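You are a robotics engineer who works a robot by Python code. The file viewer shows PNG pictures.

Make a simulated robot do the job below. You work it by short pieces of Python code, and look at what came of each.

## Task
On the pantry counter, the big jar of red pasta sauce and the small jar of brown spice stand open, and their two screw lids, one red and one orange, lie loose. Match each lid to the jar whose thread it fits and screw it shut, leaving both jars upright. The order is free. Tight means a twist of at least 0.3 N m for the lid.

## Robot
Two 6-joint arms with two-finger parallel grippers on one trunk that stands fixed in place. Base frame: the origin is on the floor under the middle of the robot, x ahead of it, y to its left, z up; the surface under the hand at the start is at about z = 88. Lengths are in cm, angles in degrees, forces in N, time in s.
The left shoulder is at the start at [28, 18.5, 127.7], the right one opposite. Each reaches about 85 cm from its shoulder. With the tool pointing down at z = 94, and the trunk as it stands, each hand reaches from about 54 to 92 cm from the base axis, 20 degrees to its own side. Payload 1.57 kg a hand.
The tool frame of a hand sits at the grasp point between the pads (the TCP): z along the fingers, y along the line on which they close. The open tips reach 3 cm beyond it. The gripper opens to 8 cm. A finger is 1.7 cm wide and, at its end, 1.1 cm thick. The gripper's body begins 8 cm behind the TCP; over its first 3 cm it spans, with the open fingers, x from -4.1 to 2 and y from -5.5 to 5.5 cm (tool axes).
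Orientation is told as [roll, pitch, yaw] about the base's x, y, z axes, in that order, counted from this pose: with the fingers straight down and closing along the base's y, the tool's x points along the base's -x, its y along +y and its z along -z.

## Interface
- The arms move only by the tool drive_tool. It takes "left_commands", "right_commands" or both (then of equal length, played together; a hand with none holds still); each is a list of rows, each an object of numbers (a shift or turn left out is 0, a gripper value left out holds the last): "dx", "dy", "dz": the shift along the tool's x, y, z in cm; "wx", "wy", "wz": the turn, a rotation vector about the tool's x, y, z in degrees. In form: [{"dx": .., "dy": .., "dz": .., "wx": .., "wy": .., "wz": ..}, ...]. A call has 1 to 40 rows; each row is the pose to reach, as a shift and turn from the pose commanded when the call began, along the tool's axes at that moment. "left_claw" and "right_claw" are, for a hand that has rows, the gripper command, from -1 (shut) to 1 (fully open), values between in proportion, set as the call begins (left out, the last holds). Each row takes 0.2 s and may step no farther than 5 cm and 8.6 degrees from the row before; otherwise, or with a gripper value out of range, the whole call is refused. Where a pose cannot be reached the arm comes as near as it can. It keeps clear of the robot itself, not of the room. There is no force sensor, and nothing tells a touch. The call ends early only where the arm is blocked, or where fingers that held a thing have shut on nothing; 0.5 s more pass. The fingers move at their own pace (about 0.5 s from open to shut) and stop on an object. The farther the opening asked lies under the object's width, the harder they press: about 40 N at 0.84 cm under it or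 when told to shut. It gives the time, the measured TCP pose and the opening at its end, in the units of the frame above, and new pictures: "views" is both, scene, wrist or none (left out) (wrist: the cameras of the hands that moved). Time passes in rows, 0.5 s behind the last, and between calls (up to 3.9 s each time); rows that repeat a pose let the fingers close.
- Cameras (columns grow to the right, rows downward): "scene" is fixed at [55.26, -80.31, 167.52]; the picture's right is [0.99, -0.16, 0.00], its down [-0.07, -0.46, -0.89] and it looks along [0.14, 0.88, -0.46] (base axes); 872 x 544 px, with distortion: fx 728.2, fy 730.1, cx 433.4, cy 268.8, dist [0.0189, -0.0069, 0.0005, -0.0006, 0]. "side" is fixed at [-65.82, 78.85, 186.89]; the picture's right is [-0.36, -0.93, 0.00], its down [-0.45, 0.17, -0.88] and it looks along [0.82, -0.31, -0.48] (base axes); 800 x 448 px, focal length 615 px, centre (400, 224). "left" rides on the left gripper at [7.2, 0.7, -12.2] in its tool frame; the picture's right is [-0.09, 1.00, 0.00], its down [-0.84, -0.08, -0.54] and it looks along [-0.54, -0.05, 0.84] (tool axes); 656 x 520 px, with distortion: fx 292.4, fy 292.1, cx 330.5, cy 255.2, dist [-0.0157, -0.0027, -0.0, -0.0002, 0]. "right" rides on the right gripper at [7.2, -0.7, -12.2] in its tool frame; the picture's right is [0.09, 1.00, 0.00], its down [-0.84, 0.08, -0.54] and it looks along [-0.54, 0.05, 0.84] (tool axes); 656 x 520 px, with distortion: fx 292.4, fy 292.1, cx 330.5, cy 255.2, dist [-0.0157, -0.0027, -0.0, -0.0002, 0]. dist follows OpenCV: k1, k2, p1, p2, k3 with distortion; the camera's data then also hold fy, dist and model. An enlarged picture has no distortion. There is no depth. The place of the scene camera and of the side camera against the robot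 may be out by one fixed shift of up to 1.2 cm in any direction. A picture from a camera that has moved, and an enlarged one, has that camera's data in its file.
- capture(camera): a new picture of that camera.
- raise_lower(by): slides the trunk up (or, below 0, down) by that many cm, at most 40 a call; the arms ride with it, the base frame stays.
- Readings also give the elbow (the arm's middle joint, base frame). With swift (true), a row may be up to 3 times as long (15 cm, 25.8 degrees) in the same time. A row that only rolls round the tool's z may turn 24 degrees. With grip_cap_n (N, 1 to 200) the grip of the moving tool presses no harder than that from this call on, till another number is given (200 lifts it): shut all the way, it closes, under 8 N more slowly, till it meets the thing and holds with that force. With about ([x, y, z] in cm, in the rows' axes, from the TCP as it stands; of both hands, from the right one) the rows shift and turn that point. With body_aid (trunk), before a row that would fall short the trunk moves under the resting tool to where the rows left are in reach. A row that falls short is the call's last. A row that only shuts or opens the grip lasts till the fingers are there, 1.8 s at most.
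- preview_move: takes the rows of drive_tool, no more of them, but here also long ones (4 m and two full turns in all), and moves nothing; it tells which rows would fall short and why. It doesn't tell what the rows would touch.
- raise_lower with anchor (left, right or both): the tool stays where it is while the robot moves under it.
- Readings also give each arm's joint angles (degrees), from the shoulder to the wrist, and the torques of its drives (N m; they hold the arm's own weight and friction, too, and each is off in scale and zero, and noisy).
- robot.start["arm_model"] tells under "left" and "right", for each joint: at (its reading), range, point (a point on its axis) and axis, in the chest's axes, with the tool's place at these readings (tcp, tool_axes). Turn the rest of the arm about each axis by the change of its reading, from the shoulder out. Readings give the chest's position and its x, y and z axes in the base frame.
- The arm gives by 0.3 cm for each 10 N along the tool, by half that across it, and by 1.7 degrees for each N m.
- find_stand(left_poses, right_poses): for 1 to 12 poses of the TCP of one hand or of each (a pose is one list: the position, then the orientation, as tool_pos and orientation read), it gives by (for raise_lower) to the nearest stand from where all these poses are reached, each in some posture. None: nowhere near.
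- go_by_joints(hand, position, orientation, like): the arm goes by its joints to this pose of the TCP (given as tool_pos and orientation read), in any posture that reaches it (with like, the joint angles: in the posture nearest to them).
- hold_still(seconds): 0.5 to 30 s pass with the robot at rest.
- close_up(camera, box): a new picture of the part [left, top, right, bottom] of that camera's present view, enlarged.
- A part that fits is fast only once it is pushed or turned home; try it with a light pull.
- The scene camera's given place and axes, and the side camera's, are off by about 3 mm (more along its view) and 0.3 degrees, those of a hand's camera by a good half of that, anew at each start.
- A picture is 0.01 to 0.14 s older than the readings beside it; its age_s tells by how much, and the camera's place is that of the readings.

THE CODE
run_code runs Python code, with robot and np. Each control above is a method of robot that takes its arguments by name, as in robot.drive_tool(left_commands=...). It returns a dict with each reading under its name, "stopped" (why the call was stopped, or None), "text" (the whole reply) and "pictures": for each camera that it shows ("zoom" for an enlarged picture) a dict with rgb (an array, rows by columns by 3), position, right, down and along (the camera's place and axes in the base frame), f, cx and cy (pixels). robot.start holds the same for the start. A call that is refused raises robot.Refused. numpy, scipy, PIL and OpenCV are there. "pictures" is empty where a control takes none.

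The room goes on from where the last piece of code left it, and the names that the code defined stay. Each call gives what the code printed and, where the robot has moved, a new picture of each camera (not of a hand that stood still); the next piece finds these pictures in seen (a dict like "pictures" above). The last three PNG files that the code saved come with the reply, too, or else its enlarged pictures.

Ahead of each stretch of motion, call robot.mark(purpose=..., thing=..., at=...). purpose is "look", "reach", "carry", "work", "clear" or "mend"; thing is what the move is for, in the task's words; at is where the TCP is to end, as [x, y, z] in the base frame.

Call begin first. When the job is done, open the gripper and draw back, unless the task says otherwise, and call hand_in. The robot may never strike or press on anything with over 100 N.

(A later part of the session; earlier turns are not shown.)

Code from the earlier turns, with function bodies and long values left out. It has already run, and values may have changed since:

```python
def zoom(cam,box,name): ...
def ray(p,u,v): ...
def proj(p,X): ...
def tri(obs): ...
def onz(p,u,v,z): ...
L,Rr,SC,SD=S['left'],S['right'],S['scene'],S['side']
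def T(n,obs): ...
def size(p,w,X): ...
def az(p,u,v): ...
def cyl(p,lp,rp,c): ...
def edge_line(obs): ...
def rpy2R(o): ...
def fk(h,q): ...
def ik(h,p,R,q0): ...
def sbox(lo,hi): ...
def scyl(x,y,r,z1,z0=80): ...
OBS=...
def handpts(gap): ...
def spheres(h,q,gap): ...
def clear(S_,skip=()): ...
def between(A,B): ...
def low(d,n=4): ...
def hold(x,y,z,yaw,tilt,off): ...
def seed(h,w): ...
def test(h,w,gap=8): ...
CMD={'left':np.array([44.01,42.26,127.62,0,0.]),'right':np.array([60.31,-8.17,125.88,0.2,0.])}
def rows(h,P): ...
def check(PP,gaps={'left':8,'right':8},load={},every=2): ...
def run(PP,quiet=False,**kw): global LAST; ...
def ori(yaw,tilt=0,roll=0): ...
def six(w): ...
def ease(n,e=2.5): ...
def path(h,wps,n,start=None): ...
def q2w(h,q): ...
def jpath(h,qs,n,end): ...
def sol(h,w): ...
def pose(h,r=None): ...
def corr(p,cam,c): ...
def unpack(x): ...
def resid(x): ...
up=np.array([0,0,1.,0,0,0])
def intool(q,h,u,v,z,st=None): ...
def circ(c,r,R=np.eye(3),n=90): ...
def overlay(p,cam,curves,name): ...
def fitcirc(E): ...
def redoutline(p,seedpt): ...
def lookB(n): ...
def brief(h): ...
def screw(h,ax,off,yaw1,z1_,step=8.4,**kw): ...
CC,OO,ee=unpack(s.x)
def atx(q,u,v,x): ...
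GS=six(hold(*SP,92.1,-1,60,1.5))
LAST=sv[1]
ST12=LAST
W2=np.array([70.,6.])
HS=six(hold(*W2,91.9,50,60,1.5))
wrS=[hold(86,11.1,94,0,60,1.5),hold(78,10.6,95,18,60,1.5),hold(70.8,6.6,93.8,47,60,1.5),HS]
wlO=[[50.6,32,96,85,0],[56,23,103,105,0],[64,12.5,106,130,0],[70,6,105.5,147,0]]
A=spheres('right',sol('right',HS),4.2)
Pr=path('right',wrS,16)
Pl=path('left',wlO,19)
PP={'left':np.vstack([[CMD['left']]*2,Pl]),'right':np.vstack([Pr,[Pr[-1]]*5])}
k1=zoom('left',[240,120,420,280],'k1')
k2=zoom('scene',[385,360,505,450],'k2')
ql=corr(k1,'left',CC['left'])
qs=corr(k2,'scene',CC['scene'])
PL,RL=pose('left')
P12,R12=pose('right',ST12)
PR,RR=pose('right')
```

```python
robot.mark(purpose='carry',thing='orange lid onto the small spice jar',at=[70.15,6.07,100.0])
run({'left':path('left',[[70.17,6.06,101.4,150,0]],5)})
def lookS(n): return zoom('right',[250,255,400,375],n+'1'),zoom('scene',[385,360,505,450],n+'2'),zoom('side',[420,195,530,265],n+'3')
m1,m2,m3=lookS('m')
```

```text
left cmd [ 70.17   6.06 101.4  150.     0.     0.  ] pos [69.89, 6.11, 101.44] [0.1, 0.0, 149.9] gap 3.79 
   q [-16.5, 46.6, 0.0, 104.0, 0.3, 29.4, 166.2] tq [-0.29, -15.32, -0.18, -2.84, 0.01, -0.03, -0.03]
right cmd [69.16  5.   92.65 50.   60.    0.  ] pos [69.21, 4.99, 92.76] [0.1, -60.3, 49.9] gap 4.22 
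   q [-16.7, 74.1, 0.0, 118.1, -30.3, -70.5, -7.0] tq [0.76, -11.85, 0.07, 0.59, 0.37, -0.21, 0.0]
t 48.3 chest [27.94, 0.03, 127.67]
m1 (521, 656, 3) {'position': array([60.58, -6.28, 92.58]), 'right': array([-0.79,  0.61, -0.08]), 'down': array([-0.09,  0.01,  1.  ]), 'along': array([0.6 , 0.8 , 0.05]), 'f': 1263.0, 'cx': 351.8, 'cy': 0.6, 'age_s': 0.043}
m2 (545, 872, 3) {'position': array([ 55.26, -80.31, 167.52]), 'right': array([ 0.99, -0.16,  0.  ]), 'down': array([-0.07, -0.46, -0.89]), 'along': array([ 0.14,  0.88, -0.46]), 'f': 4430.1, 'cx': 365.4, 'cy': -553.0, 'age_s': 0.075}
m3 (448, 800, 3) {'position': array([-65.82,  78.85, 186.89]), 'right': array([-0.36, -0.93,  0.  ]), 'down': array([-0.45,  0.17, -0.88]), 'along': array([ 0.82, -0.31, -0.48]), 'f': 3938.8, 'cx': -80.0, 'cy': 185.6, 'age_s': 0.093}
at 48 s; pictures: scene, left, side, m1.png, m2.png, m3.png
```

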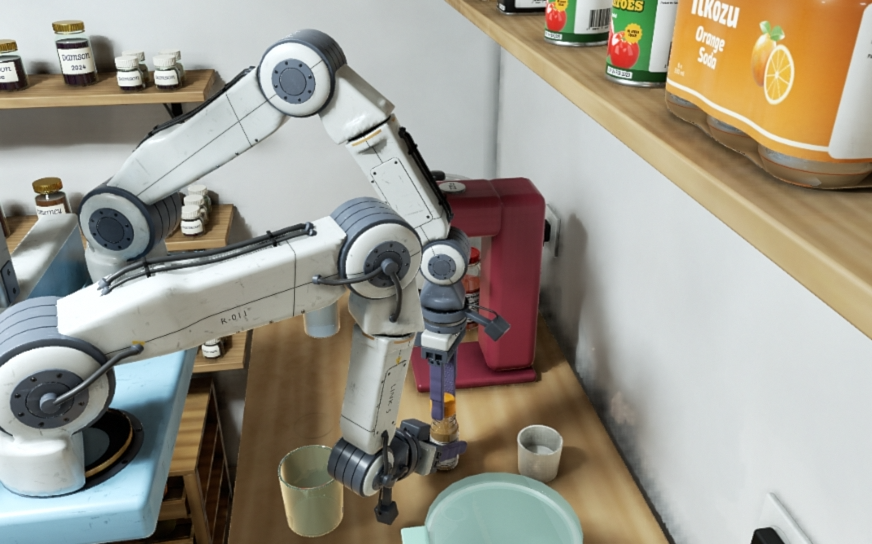

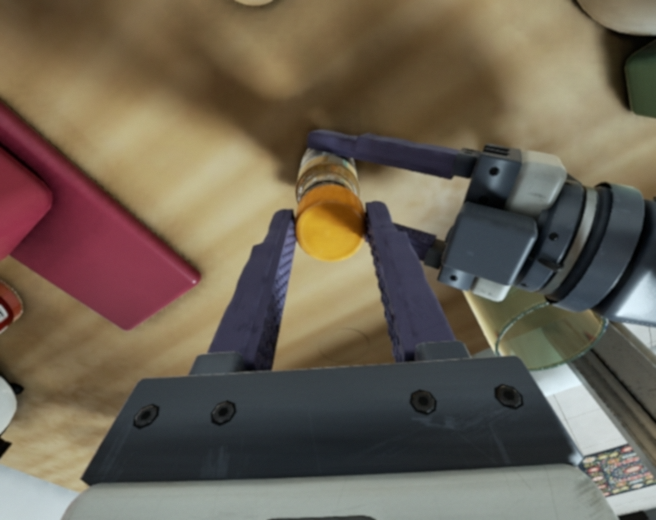

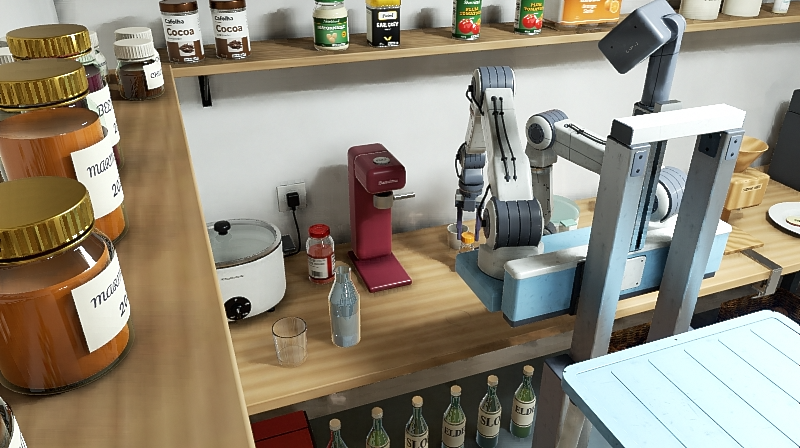

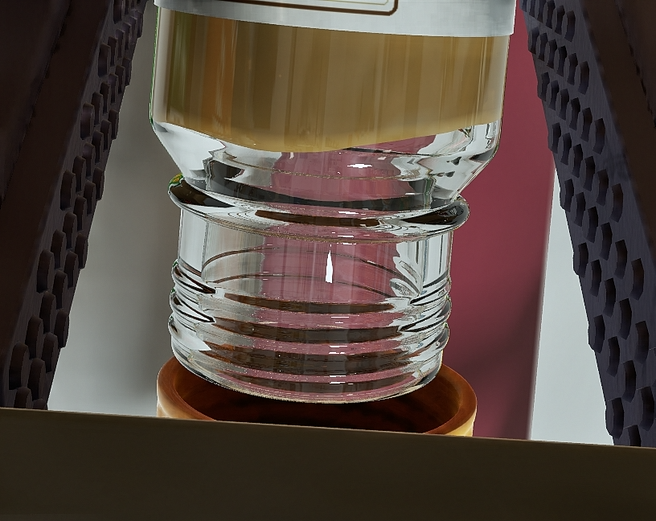

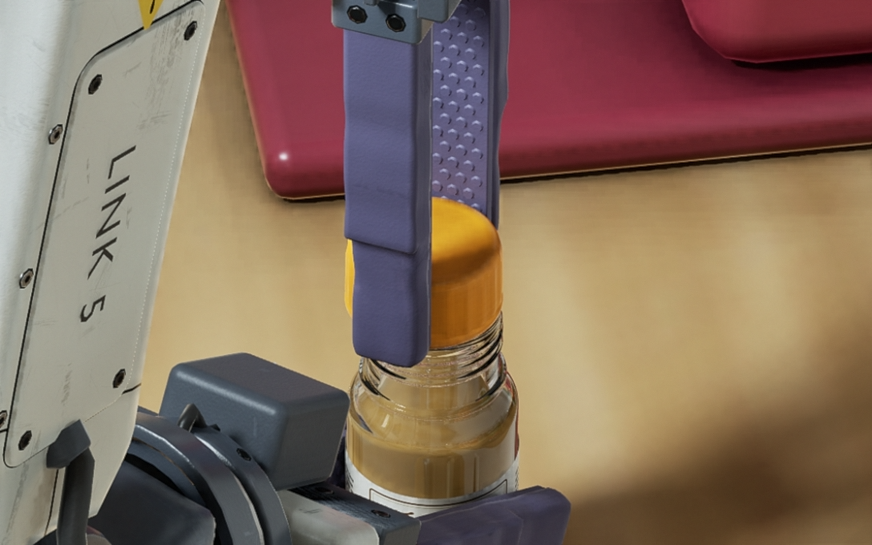

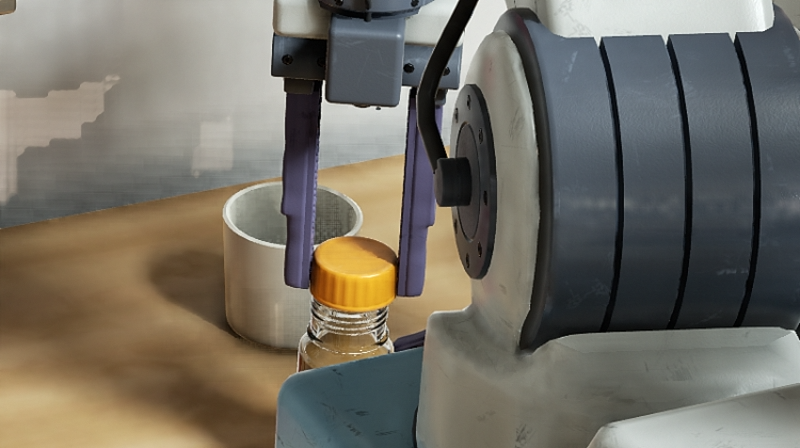

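```python
run({'left':np.array([six([70.44,6.07,z,150,0]) for z in(101.36,101.2,100.7,100.25)])})
m1,m2,m3=lookS('m')
```

```text
left cmd [ 70.44   6.07 100.25 150.     0.     0.  ] pos [70.39, 5.96, 101.11] [0.5, -0.4, 149.9] gap 3.81 
   q [-16.3, 48.0, 0.0, 102.0, 0.7, 30.5, 165.5] tq [0.24, -7.76, -0.03, -0.76, 0.03, -1.15, -0.06]
right cmd [69.16  5.   92.65 50.   60.    0.  ] pos [69.21, 4.99, 92.75] [0.1, -60.3, 49.9] gap 4.22 
   q [-16.7, 74.2, 0.0, 117.9, -30.3, -70.5, -6.9] tq [0.5, -11.36, 0.14, 1.33, 0.29, -0.21, -0.02]
t 49.7 chest [27.88, -0.04, 127.73]
m1 (521, 656, 3) {'position': array([60.57, -6.29, 92.56]), 'right': array([-0.79,  0.61, -0.08]), 'down': array([-0.1 ,  0.01,  1.  ]), 'along': array([0.6 , 0.8 , 0.05]), 'f': 1263.0, 'cx': 351.8, 'cy': 0.6, 'age_s': 0.027}
m2 (545, 872, 3) {'position': array([ 55.26, -80.31, 167.52]), 'right': array([ 0.99, -0.16,  0.  ]), 'down': array([-0.07, -0.46, -0.89]), 'along': array([ 0.14,  0.88, -0.46]), 'f': 4430.1, 'cx': 365.4, 'cy': -553.0, 'age_s': 0.092}
m3 (448, 800, 3) {'position': array([-65.82,  78.85, 186.89]), 'right': array([-0.36, -0.93,  0.  ]), 'down': array([-0.45,  0.17, -0.88]), 'along': array([ 0.82, -0.31, -0.48]), 'f': 3938.8, 'cx': -80.0, 'cy': 185.6, 'age_s': 0.11}
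at 50 s; pictures: scene, left, side, m1.png, m2.png, m3.png
```

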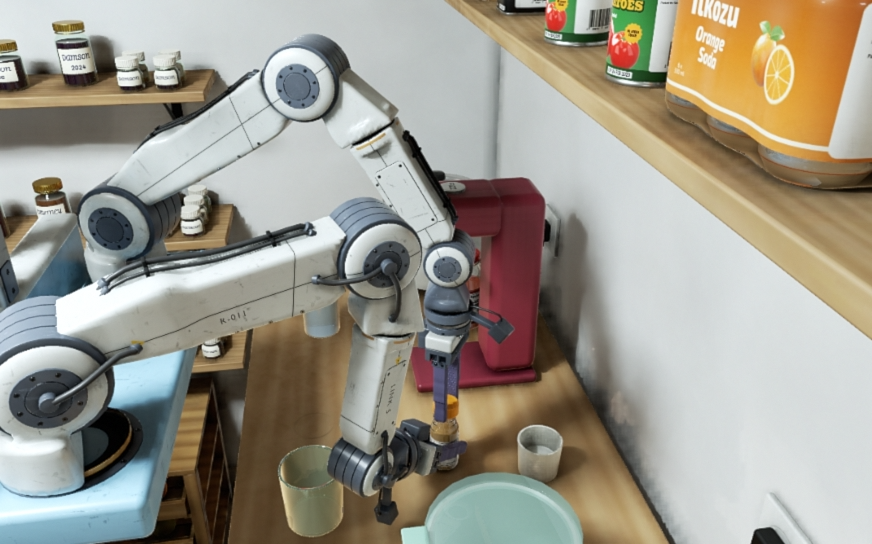

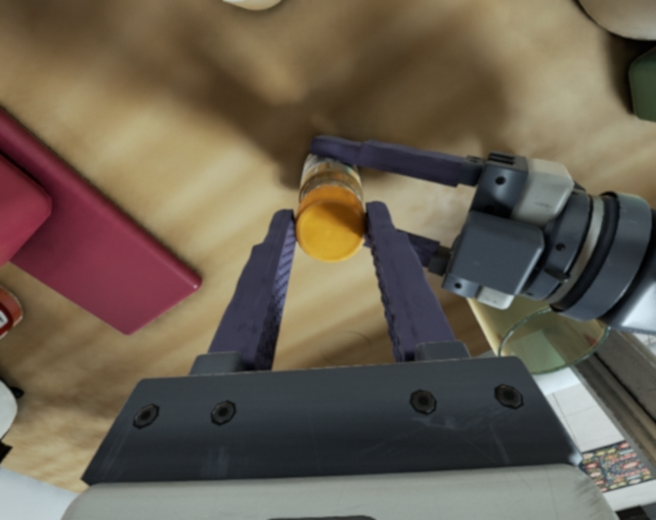

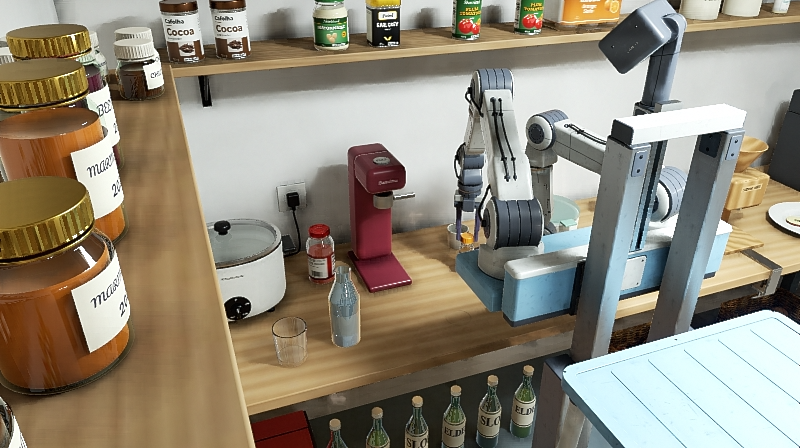

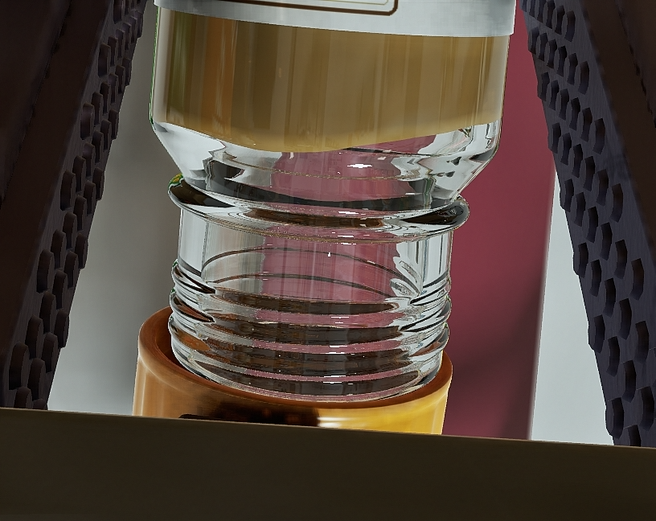

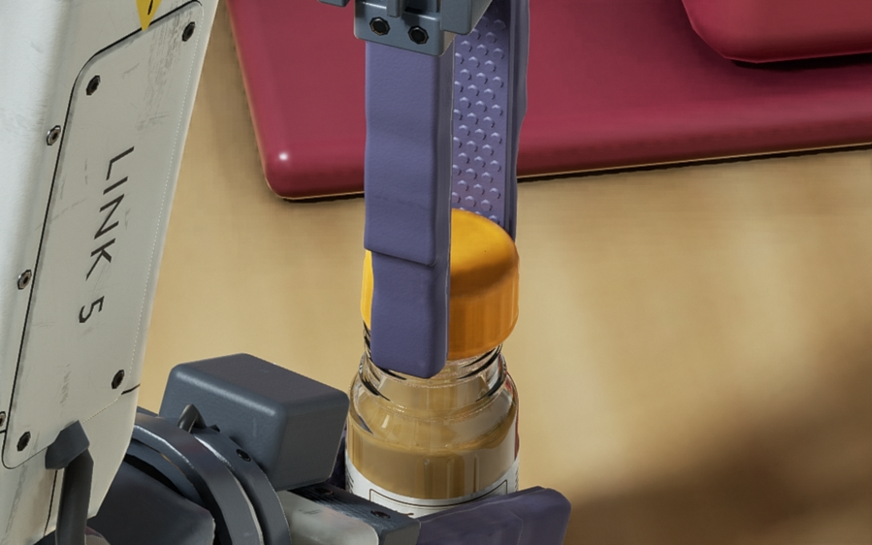

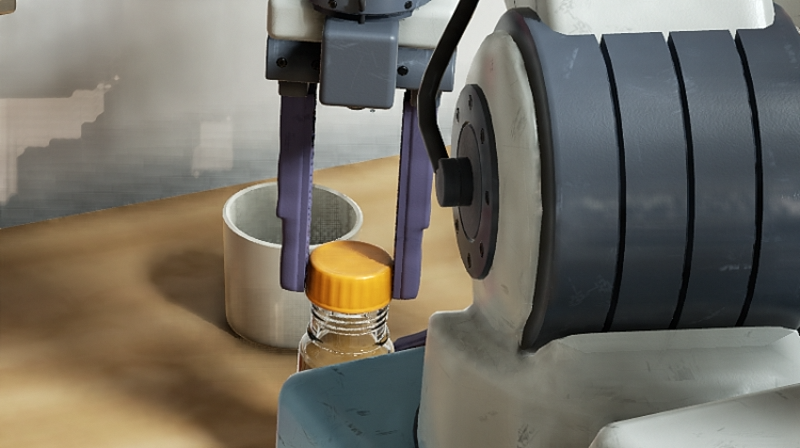

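```python
robot.mark(purpose='mend',thing='orange lid, centring it on the spice jar',at=[70.25,6.07,101.25])
run({'left':np.array([six([70.42,6.07,101.2,150,0]),six([70.25,6.07,101.28,150,0])])})
m1,m2,m3=lookS('m')
```

```text
left cmd [ 70.25   6.07 101.28 150.     0.     0.  ] pos [70.17, 5.97, 101.24] [0.0, 0.0, 149.8] gap 3.81 
   q [-16.4, 47.1, 0.0, 103.3, 0.3, 29.5, 166.0] tq [-0.16, -16.1, 0.04, -2.51, -0.03, 0.08, 0.01]
right cmd [69.16  5.   92.65 50.   60.    0.  ] pos [69.21, 4.98, 92.76] [0.1, -60.3, 49.9] gap 4.22 
   q [-16.7, 74.1, 0.0, 118.1, -30.2, -70.6, -7.0] tq [0.79, -11.14, 0.12, 0.62, 0.4, 0.03, 0.03]
t 50.4 chest [27.95, 0.07, 127.59]
m1 (521, 656, 3) {'position': array([60.58, -6.29, 92.58]), 'right': array([-0.79,  0.61, -0.08]), 'down': array([-0.09,  0.01,  1.  ]), 'along': array([0.6 , 0.8 , 0.05]), 'f': 1263.0, 'cx': 351.8, 'cy': 0.6, 'age_s': 0.044}
m2 (545, 872, 3) {'position': array([ 55.26, -80.31, 167.52]), 'right': array([ 0.99, -0.16,  0.  ]), 'down': array([-0.07, -0.46, -0.89]), 'along': array([ 0.14,  0.88, -0.46]), 'f': 4430.1, 'cx': 365.4, 'cy': -553.0, 'age_s': 0.109}
m3 (448, 800, 3) {'position': array([-65.82,  78.85, 186.89]), 'right': array([-0.36, -0.93,  0.  ]), 'down': array([-0.45,  0.17, -0.88]), 'along': array([ 0.82, -0.31, -0.48]), 'f': 3938.8, 'cx': -80.0, 'cy': 185.6, 'age_s': 0.06}
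at 50 s; pictures: scene, side, m1.png, m2.png, m3.png
```

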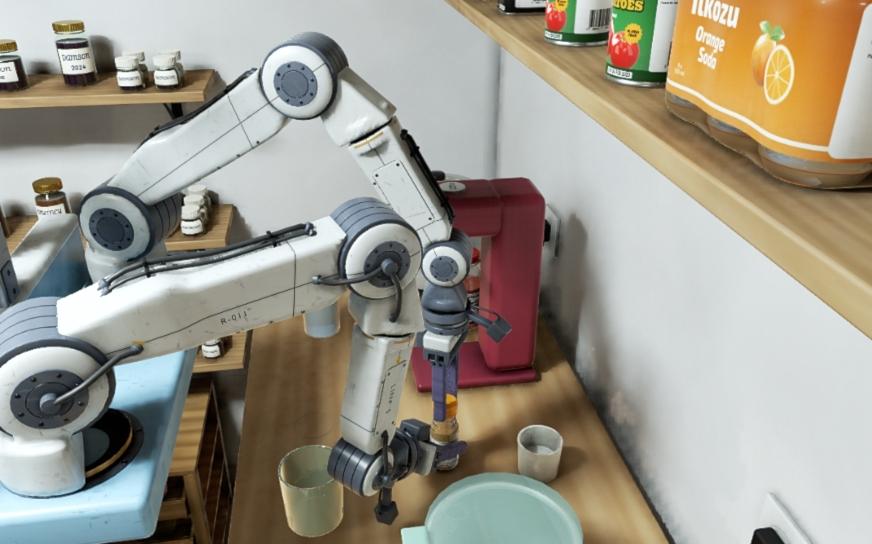

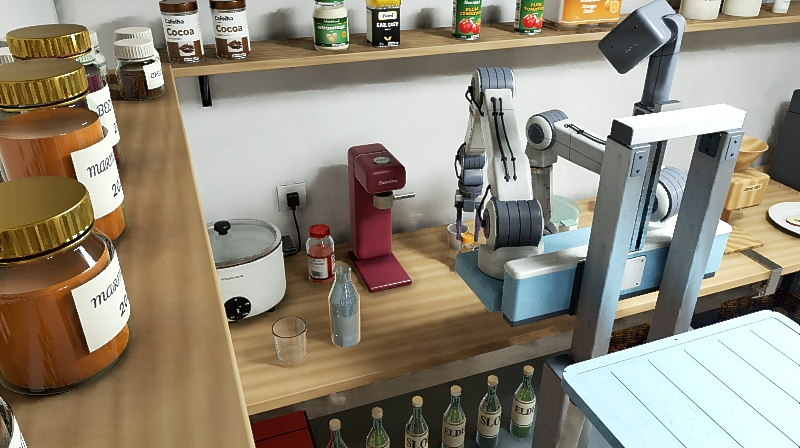

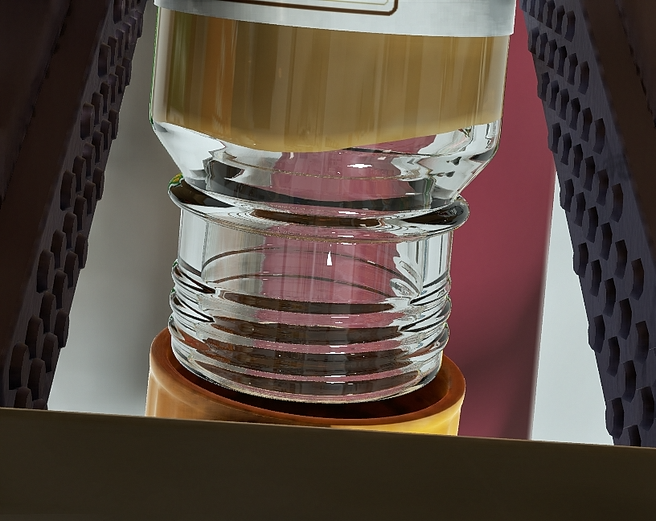

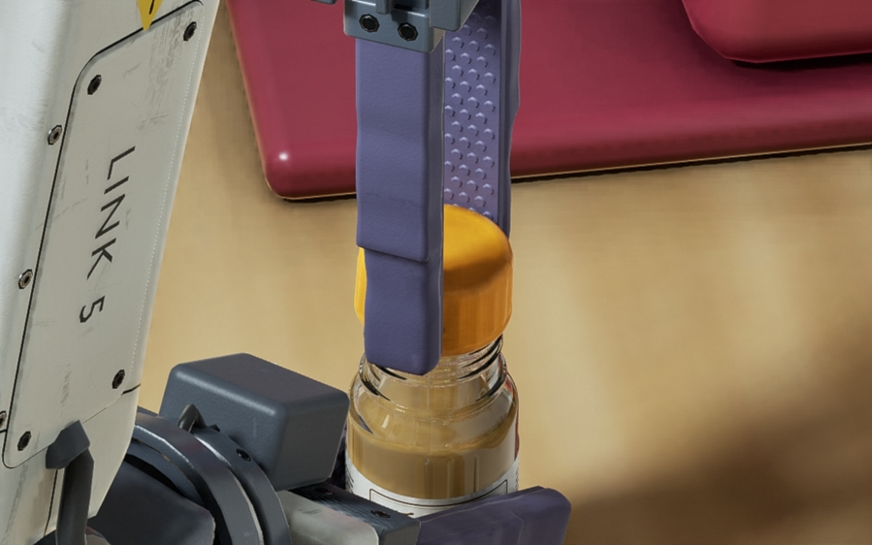

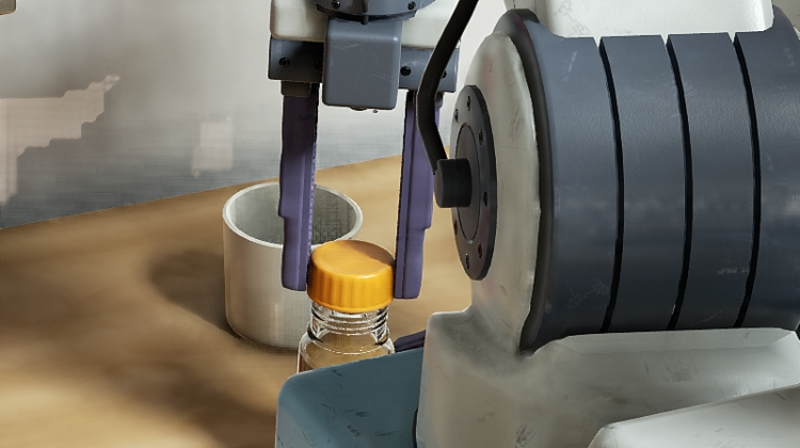

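```python
robot.mark(purpose='carry',thing='orange lid onto the small spice jar',at=[70.22,6.07,100.0])
run({'left':np.array([six([70.23,6.07,z,150,0]) for z in(101.05,100.8,100.6)])},quiet=True);brief('left')
if LAST['left_tool_pos'][2]<100.85:
    run({'left':np.array([six([70.23,6.07,z,150,0]) for z in(100.3,100.0)])},quiet=True);brief('left')
m1,m2,m3=lookS('m')
```

```text
cmd [ 70.23   6.07 100.6  150.  ] pos [70.29, 6.07, 100.76] [0.1, 0.0, 149.9] j7 165.9 tq [-0.33, -15.26, -0.02, -2.94, -0.11, 0.05, 0.02] gap 3.81 | holder [69.21, 4.98, 92.76] [-0.1, -60.1, 49.8] [0.89, -11.04, -0.01, 0.73, 0.31, -0.07, 0.05]
cmd [ 70.23   6.07 100.   150.  ] pos [70.13, 5.98, 100.05] [0.0, 0.1, 149.9] j7 165.9 tq [0.59, -15.12, 0.01, -2.78, -0.09, 0.38, -0.1] gap 3.8 | holder [69.21, 4.99, 92.77] [0.4, -60.1, 49.6] [0.74, -11.05, 0.05, 0.5, 0.65, -0.16, 0.0]
m1 (521, 656, 3) {'position': array([60.58, -6.29, 92.59]), 'right': array([-0.79,  0.61, -0.08]), 'down': array([-0.09,  0.01,  1.  ]), 'along': array([0.6 , 0.8 , 0.05]), 'f': 1263.0, 'cx': 351.8, 'cy': 0.6, 'age_s': 0.028}
m2 (545, 872, 3) {'position': array([ 55.26, -80.31, 167.52]), 'right': array([ 0.99, -0.16,  0.  ]), 'down': array([-0.07, -0.46, -0.89]), 'along': array([ 0.14,  0.88, -0.46]), 'f': 4430.1, 'cx': 365.4, 'cy': -553.0, 'age_s': 0.06}
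m3 (448, 800, 3) {'position': array([-65.82,  78.85, 186.89]), 'right': array([-0.36, -0.93,  0.  ]), 'down': array([-0.45,  0.17, -0.88]), 'along': array([ 0.82, -0.31, -0.48]), 'f': 3938.8, 'cx': -80.0, 'cy': 185.6, 'age_s': 0.077}
at 52 s; pictures: scene, left, side, m1.png, m2.png, m3.png
```

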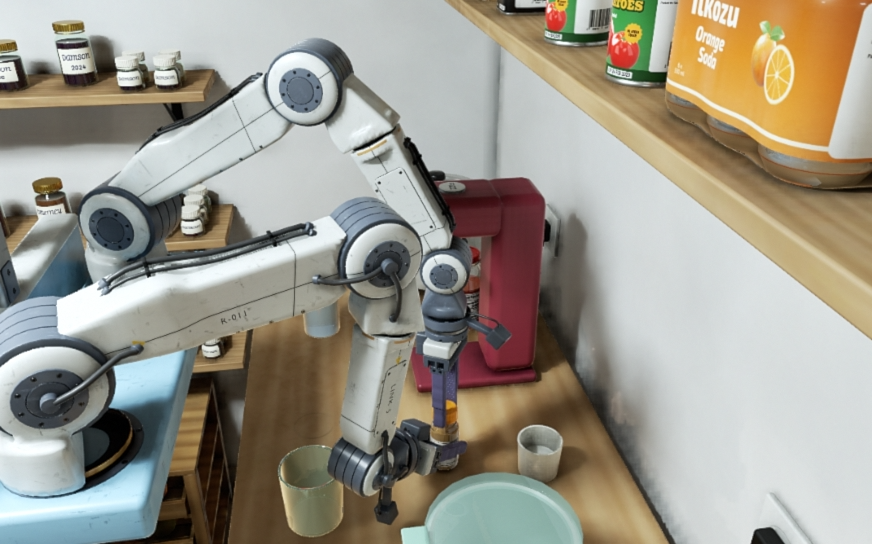

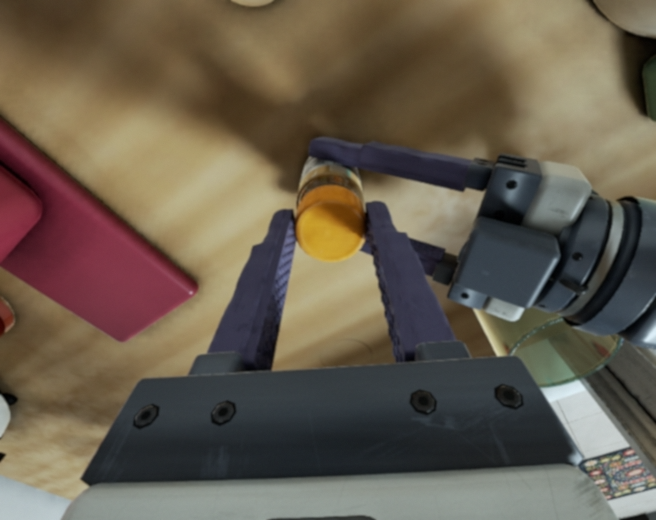

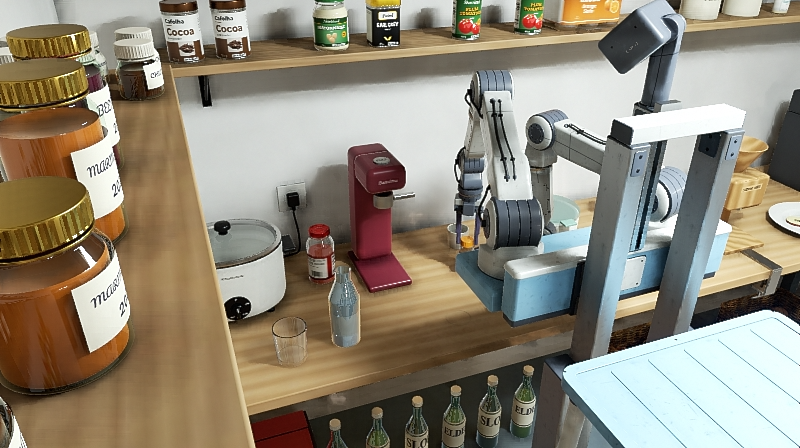

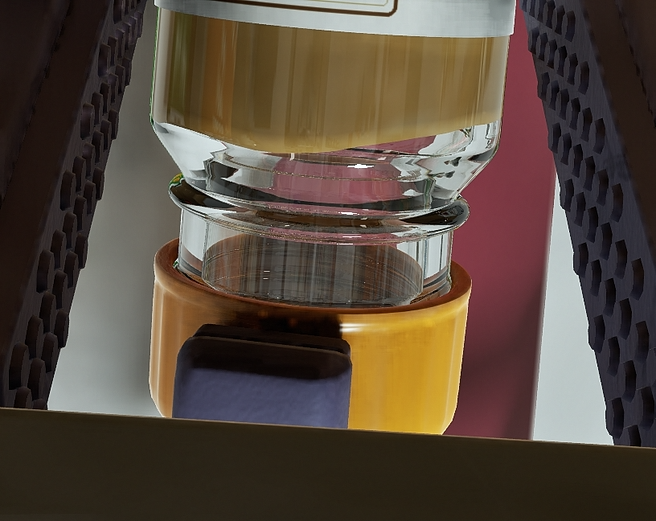

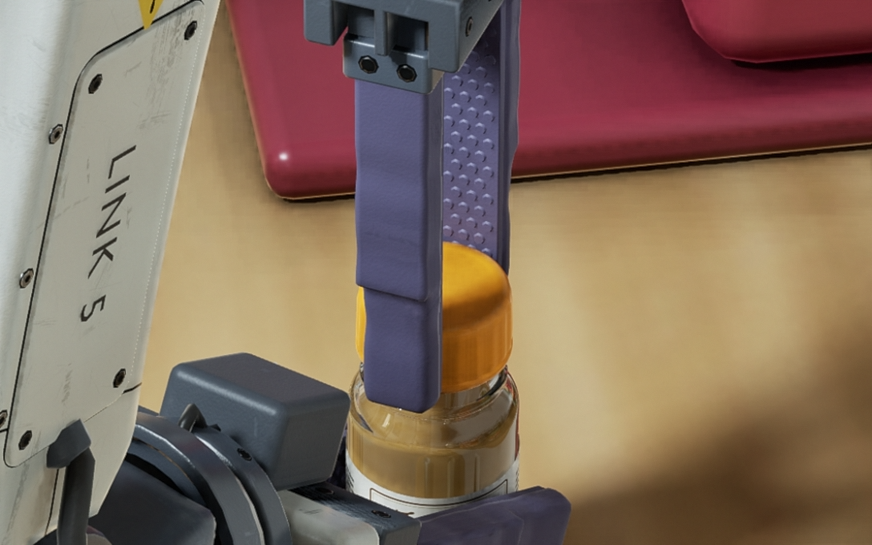

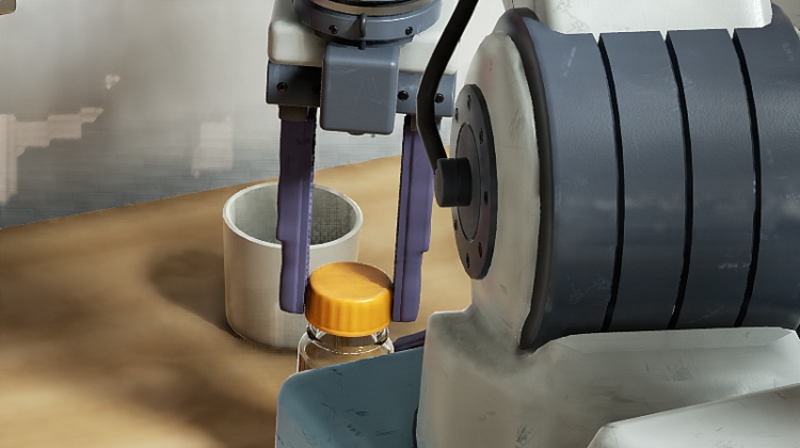

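```python
run({'left':np.array([six([70.18,6.02,99.72,150,0])])},quiet=True);brief('left')
if LAST['left_tool_pos'][2]>99.87:
    offL=np.array([-.08,0,0]);AX2=np.array([70.18,6.02])+(ori(150)@offL)[:2]
    robot.mark(purpose='work',thing='orange lid, screwed onto the small spice jar',at=[70.1,6.0,99.55])
    screw('left',AX2,offL,-30,99.58,step=18,quiet=True);brief('left')
m1,m2,m3=lookS('m')
```

```text
cmd [ 70.18   6.02  99.72 150.  ] pos [70.1, 5.96, 100.04] [0.0, 0.3, 149.8] j7 166.1 tq [-0.84, -12.21, 0.01, -1.48, 0.06, 0.0, 0.02] gap 3.77 | holder [69.2, 4.98, 92.75] [0.3, -60.4, 49.7] [0.9, -11.43, 0.07, 0.57, 0.05, -0.08, -0.03]
cmd [ 70.04   6.1   99.58 -30.  ] pos [69.84, 6.18, 99.84] [0.1, 0.1, -29.9] j7 -13.1 tq [-0.31, -14.1, -0.05, -1.63, 0.05, -0.14, -0.1] gap 3.77 | holder [69.18, 4.96, 92.75] [-0.1, -60.3, 50.0] [0.86, -11.7, -0.03, 0.81, 0.45, 0.04, 0.07]
m1 (521, 656, 3) {'position': array([60.48, -6.22, 92.53]), 'right': array([-0.79,  0.61, -0.08]), 'down': array([-0.1 ,  0.01,  1.  ]), 'along': array([0.6 , 0.79, 0.05]), 'f': 1263.0, 'cx': 351.8, 'cy': 0.6, 'age_s': 0.029}
m2 (545, 872, 3) {'position': array([ 55.26, -80.31, 167.52]), 'right': array([ 0.99, -0.16,  0.  ]), 'down': array([-0.07, -0.46, -0.89]), 'along': array([ 0.14,  0.88, -0.46]), 'f': 4430.1, 'cx': 365.4, 'cy': -553.0, 'age_s': 0.061}
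m3 (448, 800, 3) {'position': array([-65.82,  78.85, 186.89]), 'right': array([-0.36, -0.93,  0.  ]), 'down': array([-0.45,  0.17, -0.88]), 'along': array([ 0.82, -0.31, -0.48]), 'f': 3938.8, 'cx': -80.0, 'cy': 185.6, 'age_s': 0.079}
at 55 s; pictures: scene, left, side, m1.png, m2.png, m3.png
```

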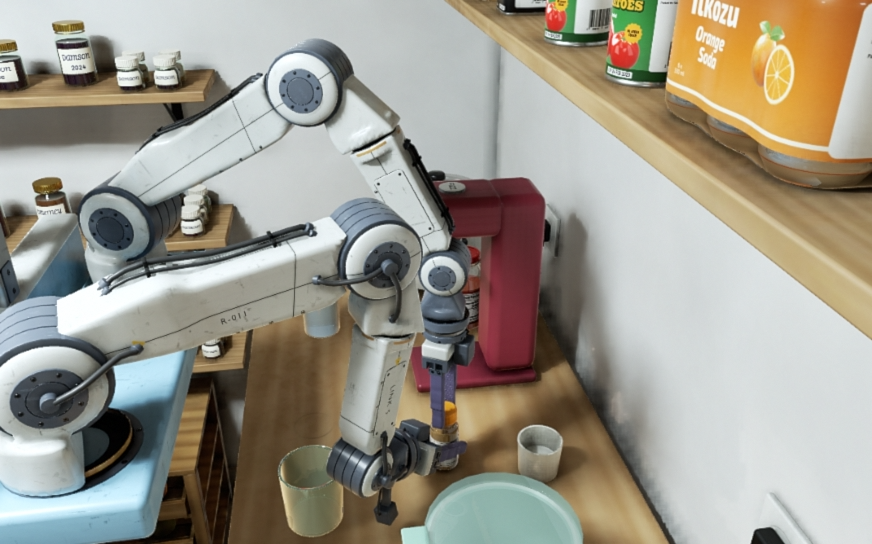

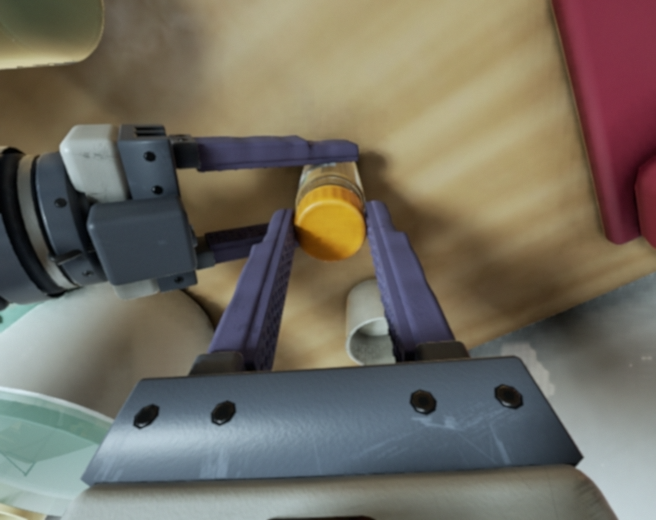

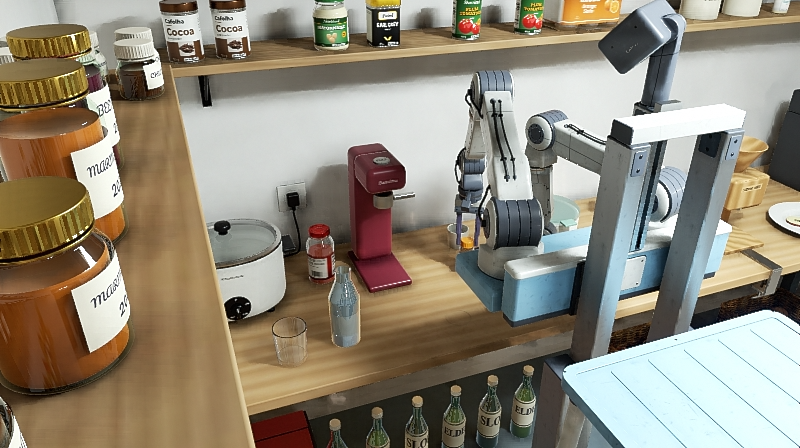

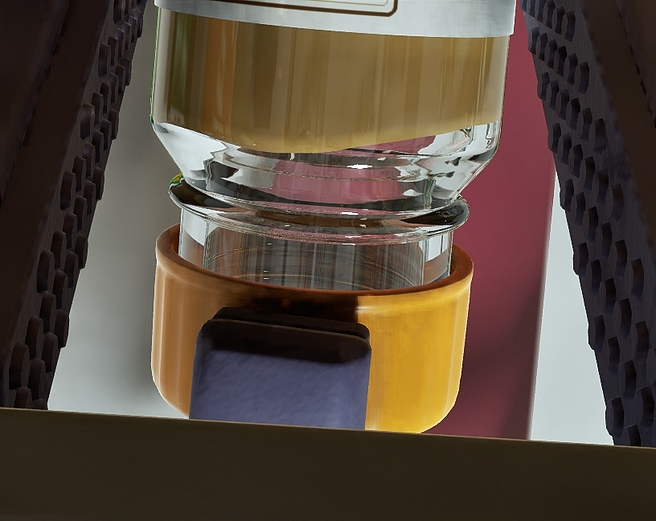

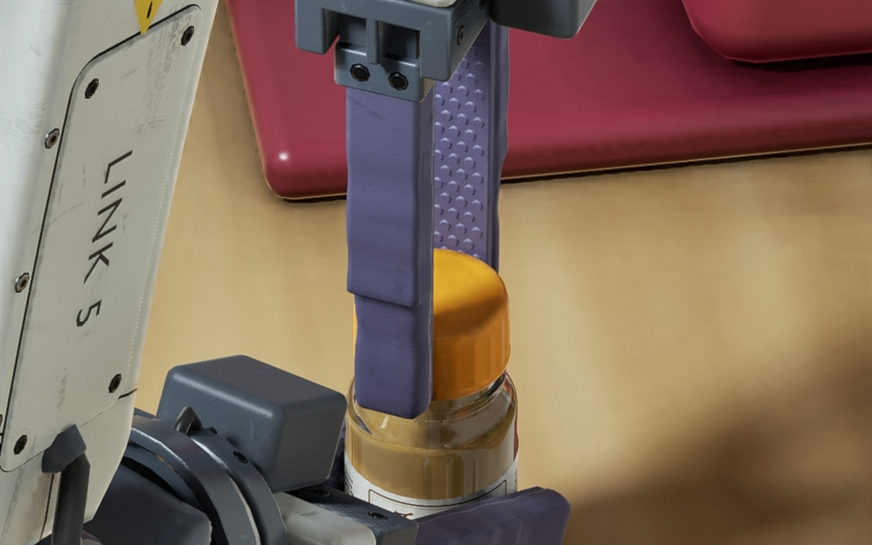

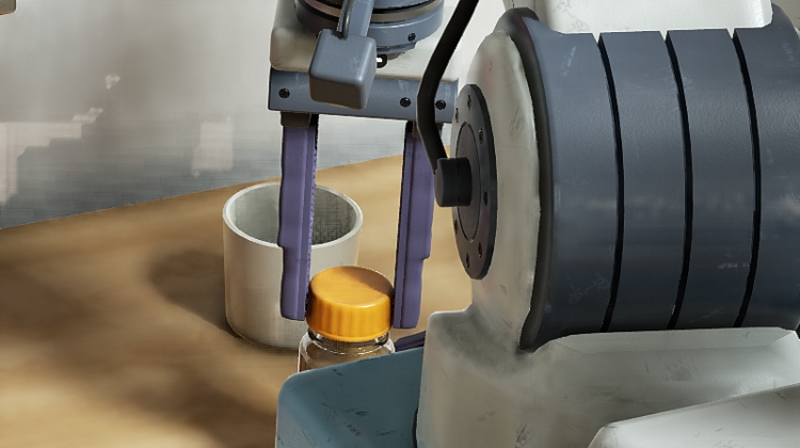

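```python
offL=np.array([-.13,0,0]);AX2=np.array([70.08,6.07])
for y in(-96,-129,-158,-186):
    r=screw('left',AX2,offL,y,99.6+(y+30)*.0011,quiet=True);brief('left')
    if r['stopped'] or r['left_joint torques'][6]<-.45:break
m1,m2,m3=lookS('m')
```

```text
cmd [ 70.09   6.2   99.53 -96.  ] pos [69.98, 6.11, 99.89] [0.1, 0.3, -95.7] j7 -78.6 tq [-0.14, -13.72, -0.02, -1.7, -0.06, 0.09, -0.16] gap 3.77 | holder [69.18, 4.96, 92.76] [0.0, -60.3, 49.8] [0.19, -11.63, 0.07, 0.86, 0.36, -0.07, 0.03]
cmd [  70.16    6.17   99.49 -129.  ] pos [70.11, 6.07, 99.75] [0.1, 0.1, -126.6] j7 -110.2 tq [-0.7, -12.86, -0.04, -0.89, -0.95, 0.83, -1.19] gap 3.8 | holder [69.11, 4.99, 92.85] [-0.2, -60.0, 48.1] [0.72, -11.81, 0.0, 0.6, -0.18, 0.13, -0.34]
m1 (521, 656, 3) {'position': array([60.14, -6.01, 92.71]), 'right': array([-0.77,  0.63, -0.08]), 'down': array([-0.09,  0.01,  1.  ]), 'along': array([0.63, 0.78, 0.05]), 'f': 1263.0, 'cx': 351.8, 'cy': 0.6, 'age_s': 0.047}
m2 (545, 872, 3) {'position': array([ 55.26, -80.31, 167.52]), 'right': array([ 0.99, -0.16,  0.  ]), 'down': array([-0.07, -0.46, -0.89]), 'along': array([ 0.14,  0.88, -0.46]), 'f': 4430.1, 'cx': 365.4, 'cy': -553.0, 'age_s': 0.08}
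m3 (448, 800, 3) {'position': array([-65.82,  78.85, 186.89]), 'right': array([-0.36, -0.93,  0.  ]), 'down': array([-0.45,  0.17, -0.88]), 'along': array([ 0.82, -0.31, -0.48]), 'f': 3938.8, 'cx': -80.0, 'cy': 185.6, 'age_s': 0.097}
at 59 s; pictures: scene, left, side, m1.png, m2.png, m3.png
```

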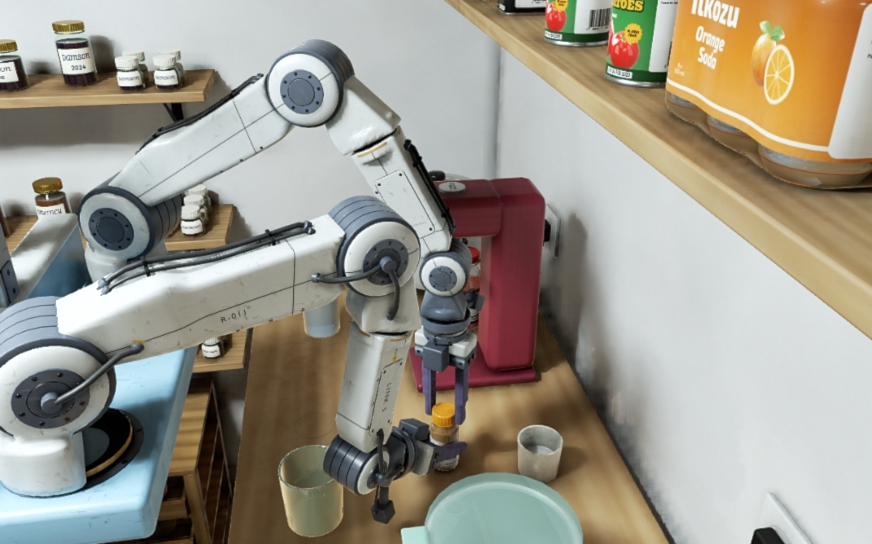

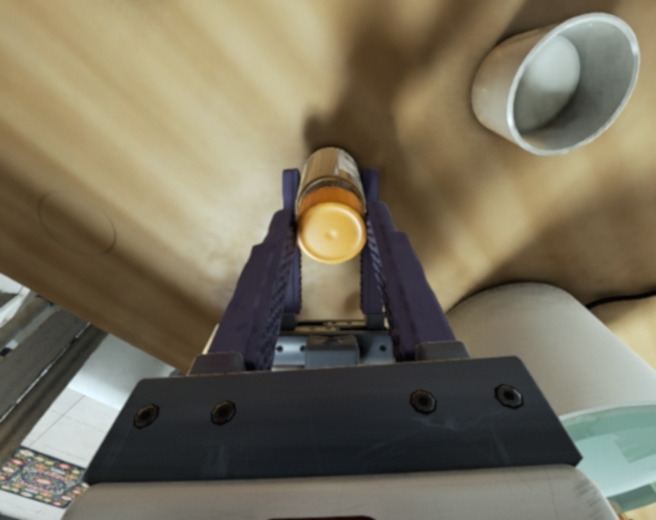

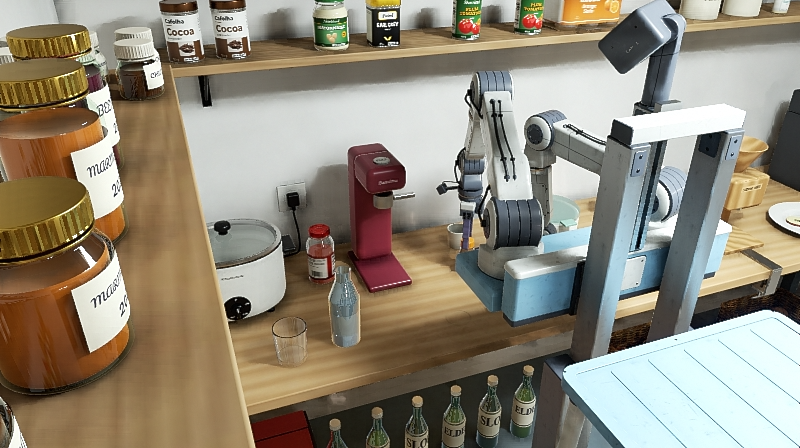

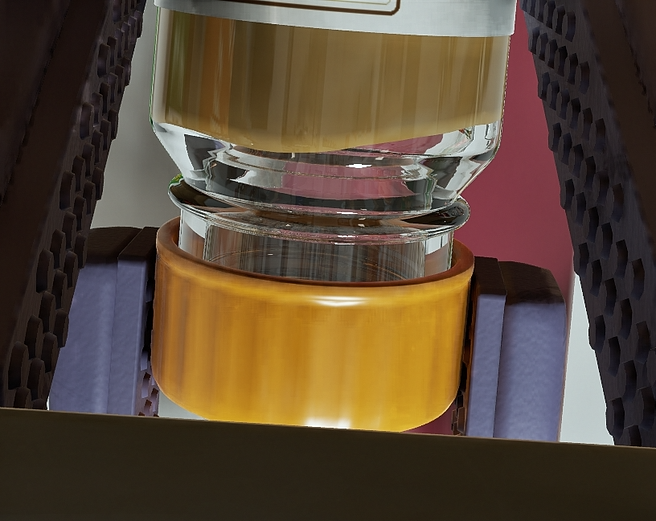

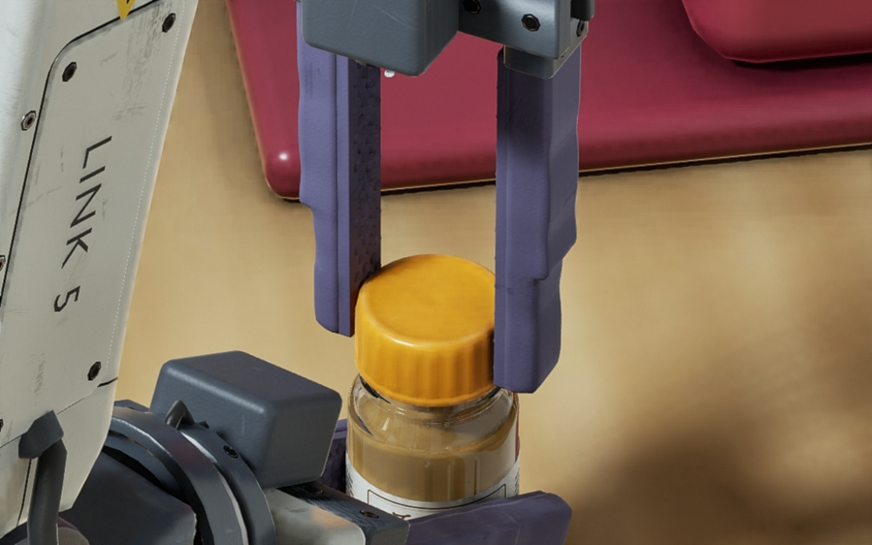

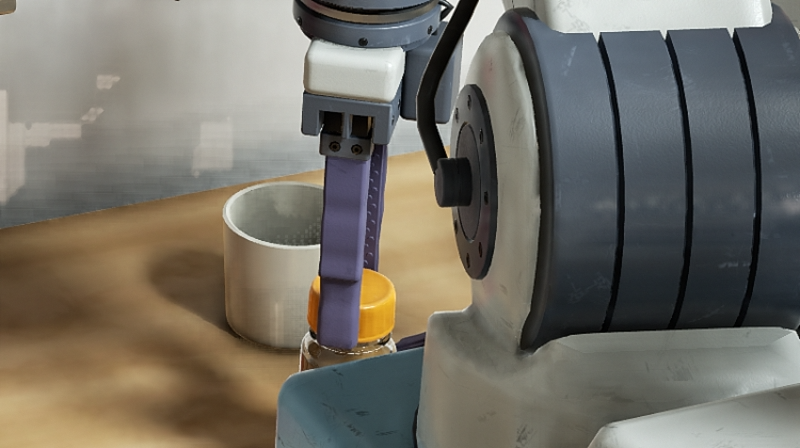

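```python
wlA=[[69.9,6.2,103,-128,0],[63,9.5,109,-112,0],[54,22,113,-85,0]]
wrB=[hold(70.8,6.6,93.8,47,60,1.5),hold(78,10.6,95,18,60,1.5),hold(86.6,11.1,93.9,0,60,1.5),GS-.2*up]
Pl=path('left',wlA,12);Pr=path('right',wrB,16)
PP={'left':np.vstack([Pl,[Pl[-1]]*9]),'right':np.vstack([[CMD['right']]*5,Pr])}
check(PP,gaps={'left':5.2,'right':4.2},load={'right':(1.5,2.2,-4.15,6)},every=1)
```

```text
left max step 3.46 6.14
right max step 1.98 5.29
0  l [  70.    6.  100. -129.    0.    0.] q[ -16.   49.  103.    0.   28. -113.] lever 5.4, cup 8.2 | r [69.  5. 93. 50. 60.  0.] q[-17.  74. 118. -30. -70.  -7.] table -0.2, gglass 3.1 | arms 3.4
1  l [  70.    6.  102. -128.    0.    0.] q[ -16.   46.  104.    0.   30. -112.] lever 5.5, cup 9.2 | r [69.  5. 93. 50. 60.  0.] q[-17.  74. 118. -30. -70.  -7.] table -0.2, gglass 3.1 | arms 5.0
2  l [  69.    6.  104. -126.    0.    0.] q[ -16.   42.  106.    0.   32. -110.] lever 5.9, shead 9.4 | r [69.  5. 93. 50. 60.  0.] q[-17.  74. 118. -30. -70.  -7.] table -0.2, gglass 3.1 | arms 5.4
3  l [  67.    7.  107. -121.    0.    0.] q[ -16.   36.  112.    0.   31. -105.] lever 6.4, shead 8.0 | r [69.  5. 93. 50. 60.  0.] q[-17.  74. 118. -30. -70.  -7.] table -0.2, gglass 3.1 | arms 4.9
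4  l [  64.    9.  108. -115.    0.    0.] q[ -15.   31.  119.    0.   30. -100.] shead 6.8, lever 8.1 | r [69.  5. 93. 50. 60.  0.] q[-17.  74. 118. -30. -70.  -7.] table -0.2, gglass 3.1 | arms 4.6
5  l [  62.   10.  109. -110.    0.    0.] q[-14.  26. 124.   0.  30. -96.] shead 6.6, lever 10.2 | r [69.  5. 93. 50. 60.  0.] q[-17.  74. 118. -30. -70.  -7.] table 0.2, gglass 3.1 | arms 5.1
6  l [  60.   12.  111. -105.    0.    0.] q[-11.  22. 129.   0.  29. -93.] shead 7.3, lever 12.2 | r [70.  5. 94. 48. 60.  0.] q[-18.  72. 120. -27. -70.  -6.] table 1.3, gglass 2.9 | arms 6.1
7  l [  58.   14.  112. -100.    0.    0.] q[ -8.  18. 133.   0.  29. -91.] shead 8.7, lever 12.5 | r [70.  6. 95. 45. 60.  0.] q[-21.  70. 120. -22. -69.  -4.] table 2.0, gglass 2.6 | arms 6.9
8  l [ 57.  17. 112. -94.   0.   0.] q[ -4.  14. 137.  -0.  29. -91.] shead 10.8, lever 13.2 | r [71.  7. 95. 41. 60.  0.] q[-24.  70. 119. -16. -68.  -3.] table 2.3, gglass 2.3 | arms 7.8
9  l [ 55.  20. 113. -89.   0.   0.] q[  2.  11. 140.  -0.  29. -91.] shead 10.7, platform 13.1 | r [72.  8. 95. 36. 60.  0.] q[-28.  69. 117.  -8. -67.  -1.] gglass 2.5, table 2.6 | arms 8.9
10  l [ 54.  21. 113. -86.   0.   0.] q[  6.  10. 141.  -0.  29. -92.] shead 11.1, platform 12.2 | r [73.  9. 96. 31. 60.  0.] q[-31.  69. 115.   0. -64.   0.] table 2.8, gglass 3.2 | arms 9.2
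11  l [ 54.  22. 113. -85.   0.   0.] q[  8.  10. 142.  -0.  29. -93.] shead 11.3, platform 12.0 | r [75.  9. 96. 25. 60.  0.] q[-34.  69. 112.   9. -61.   0.] table 2.9, gglass 4.5 | arms 8.5
12  l [ 54.  22. 113. -85.   0.   0.] q[  8.  10. 142.  -0.  29. -93.] shead 11.3, platform 12.0 | r [76. 10. 96. 20. 60.  0.] q[-36.  69. 108.  16. -58.  -1.] table 2.9, cup 4.1 | arms 7.6
13  l [ 54.  22. 113. -85.   0.   0.] q[  8.  10. 142.  -0.  29. -93.] shead 11.3, platform 12.0 | r [77. 10. 96. 16. 60.  0.] q[-37.  70. 104.  23. -55.  -3.] table 2.9, cup 3.5 | arms 7.1
14  l [ 54.  22. 113. -85.   0.   0.] q[  8.  10. 142.  -0.  29. -93.] shead 11.3, platform 12.0 | r [79. 11. 96. 12. 60.  0.] q[-38.  71.  99.  30. -51.  -6.] table 2.9, cup 2.9 | arms 6.7
15  l [ 54.  22. 113. -85.   0.   0.] q[  8.  10. 142.  -0.  29. -93.] shead 11.3, platform 12.0 | r [81. 11. 95.  7. 60.  0.] q[-39.  73.  93.  38. -48. -10.] cup 2.5, table 2.7 | arms 6.5
16  l [ 54.  22. 113. -85.   0.   0.] q[  8.  10. 142.  -0.  29. -93.] shead 11.3, platform 12.0 | r [83. 11. 95.  3. 60.  0.] q[-39.  75.  86.  45. -45. -15.] table 2.4, cup 2.4 | arms 6.5
17  l [ 54.  22. 113. -85.   0.   0.] q[  8.  10. 142.  -0.  29. -93.] shead 11.3, platform 12.0 | r [85. 11. 95.  1. 60.  0.] q[-38.  77.  80.  50. -43. -20.] table 2.0, cup 2.4 | arms 6.7
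18  l [ 54.  22. 113. -85.   0.   0.] q[  8.  10. 142.  -0.  29. -93.] shead 11.3, platform 12.0 | r [86. 11. 94. -1. 60.  0.] q[-38.  80.  75.  53. -42. -23.] table 1.2, cup 2.3 | arms 7.1
19  l [ 54.  22. 113. -85.   0.   0.] q[  8.  10. 142.  -0.  29. -93.] shead 11.3, platform 12.0 | r [87. 11. 93. -1. 60.  0.] q[-37.  82.  72.  54. -42. -25.] table 0.2, cup 2.2 | arms 7.1
20  l [ 54.  22. 113. -85.   0.   0.] q[  8.  10. 142.  -0.  29. -93.] shead 11.3, platform 12.0 | r [87. 11. 93. -1. 60.  0.] q[-37.  83.  71.  54. -41. -25.] table -0.2, cup 2.2 | arms 7.2
every row is in reach
at 59 s; pictures: scene, side
```

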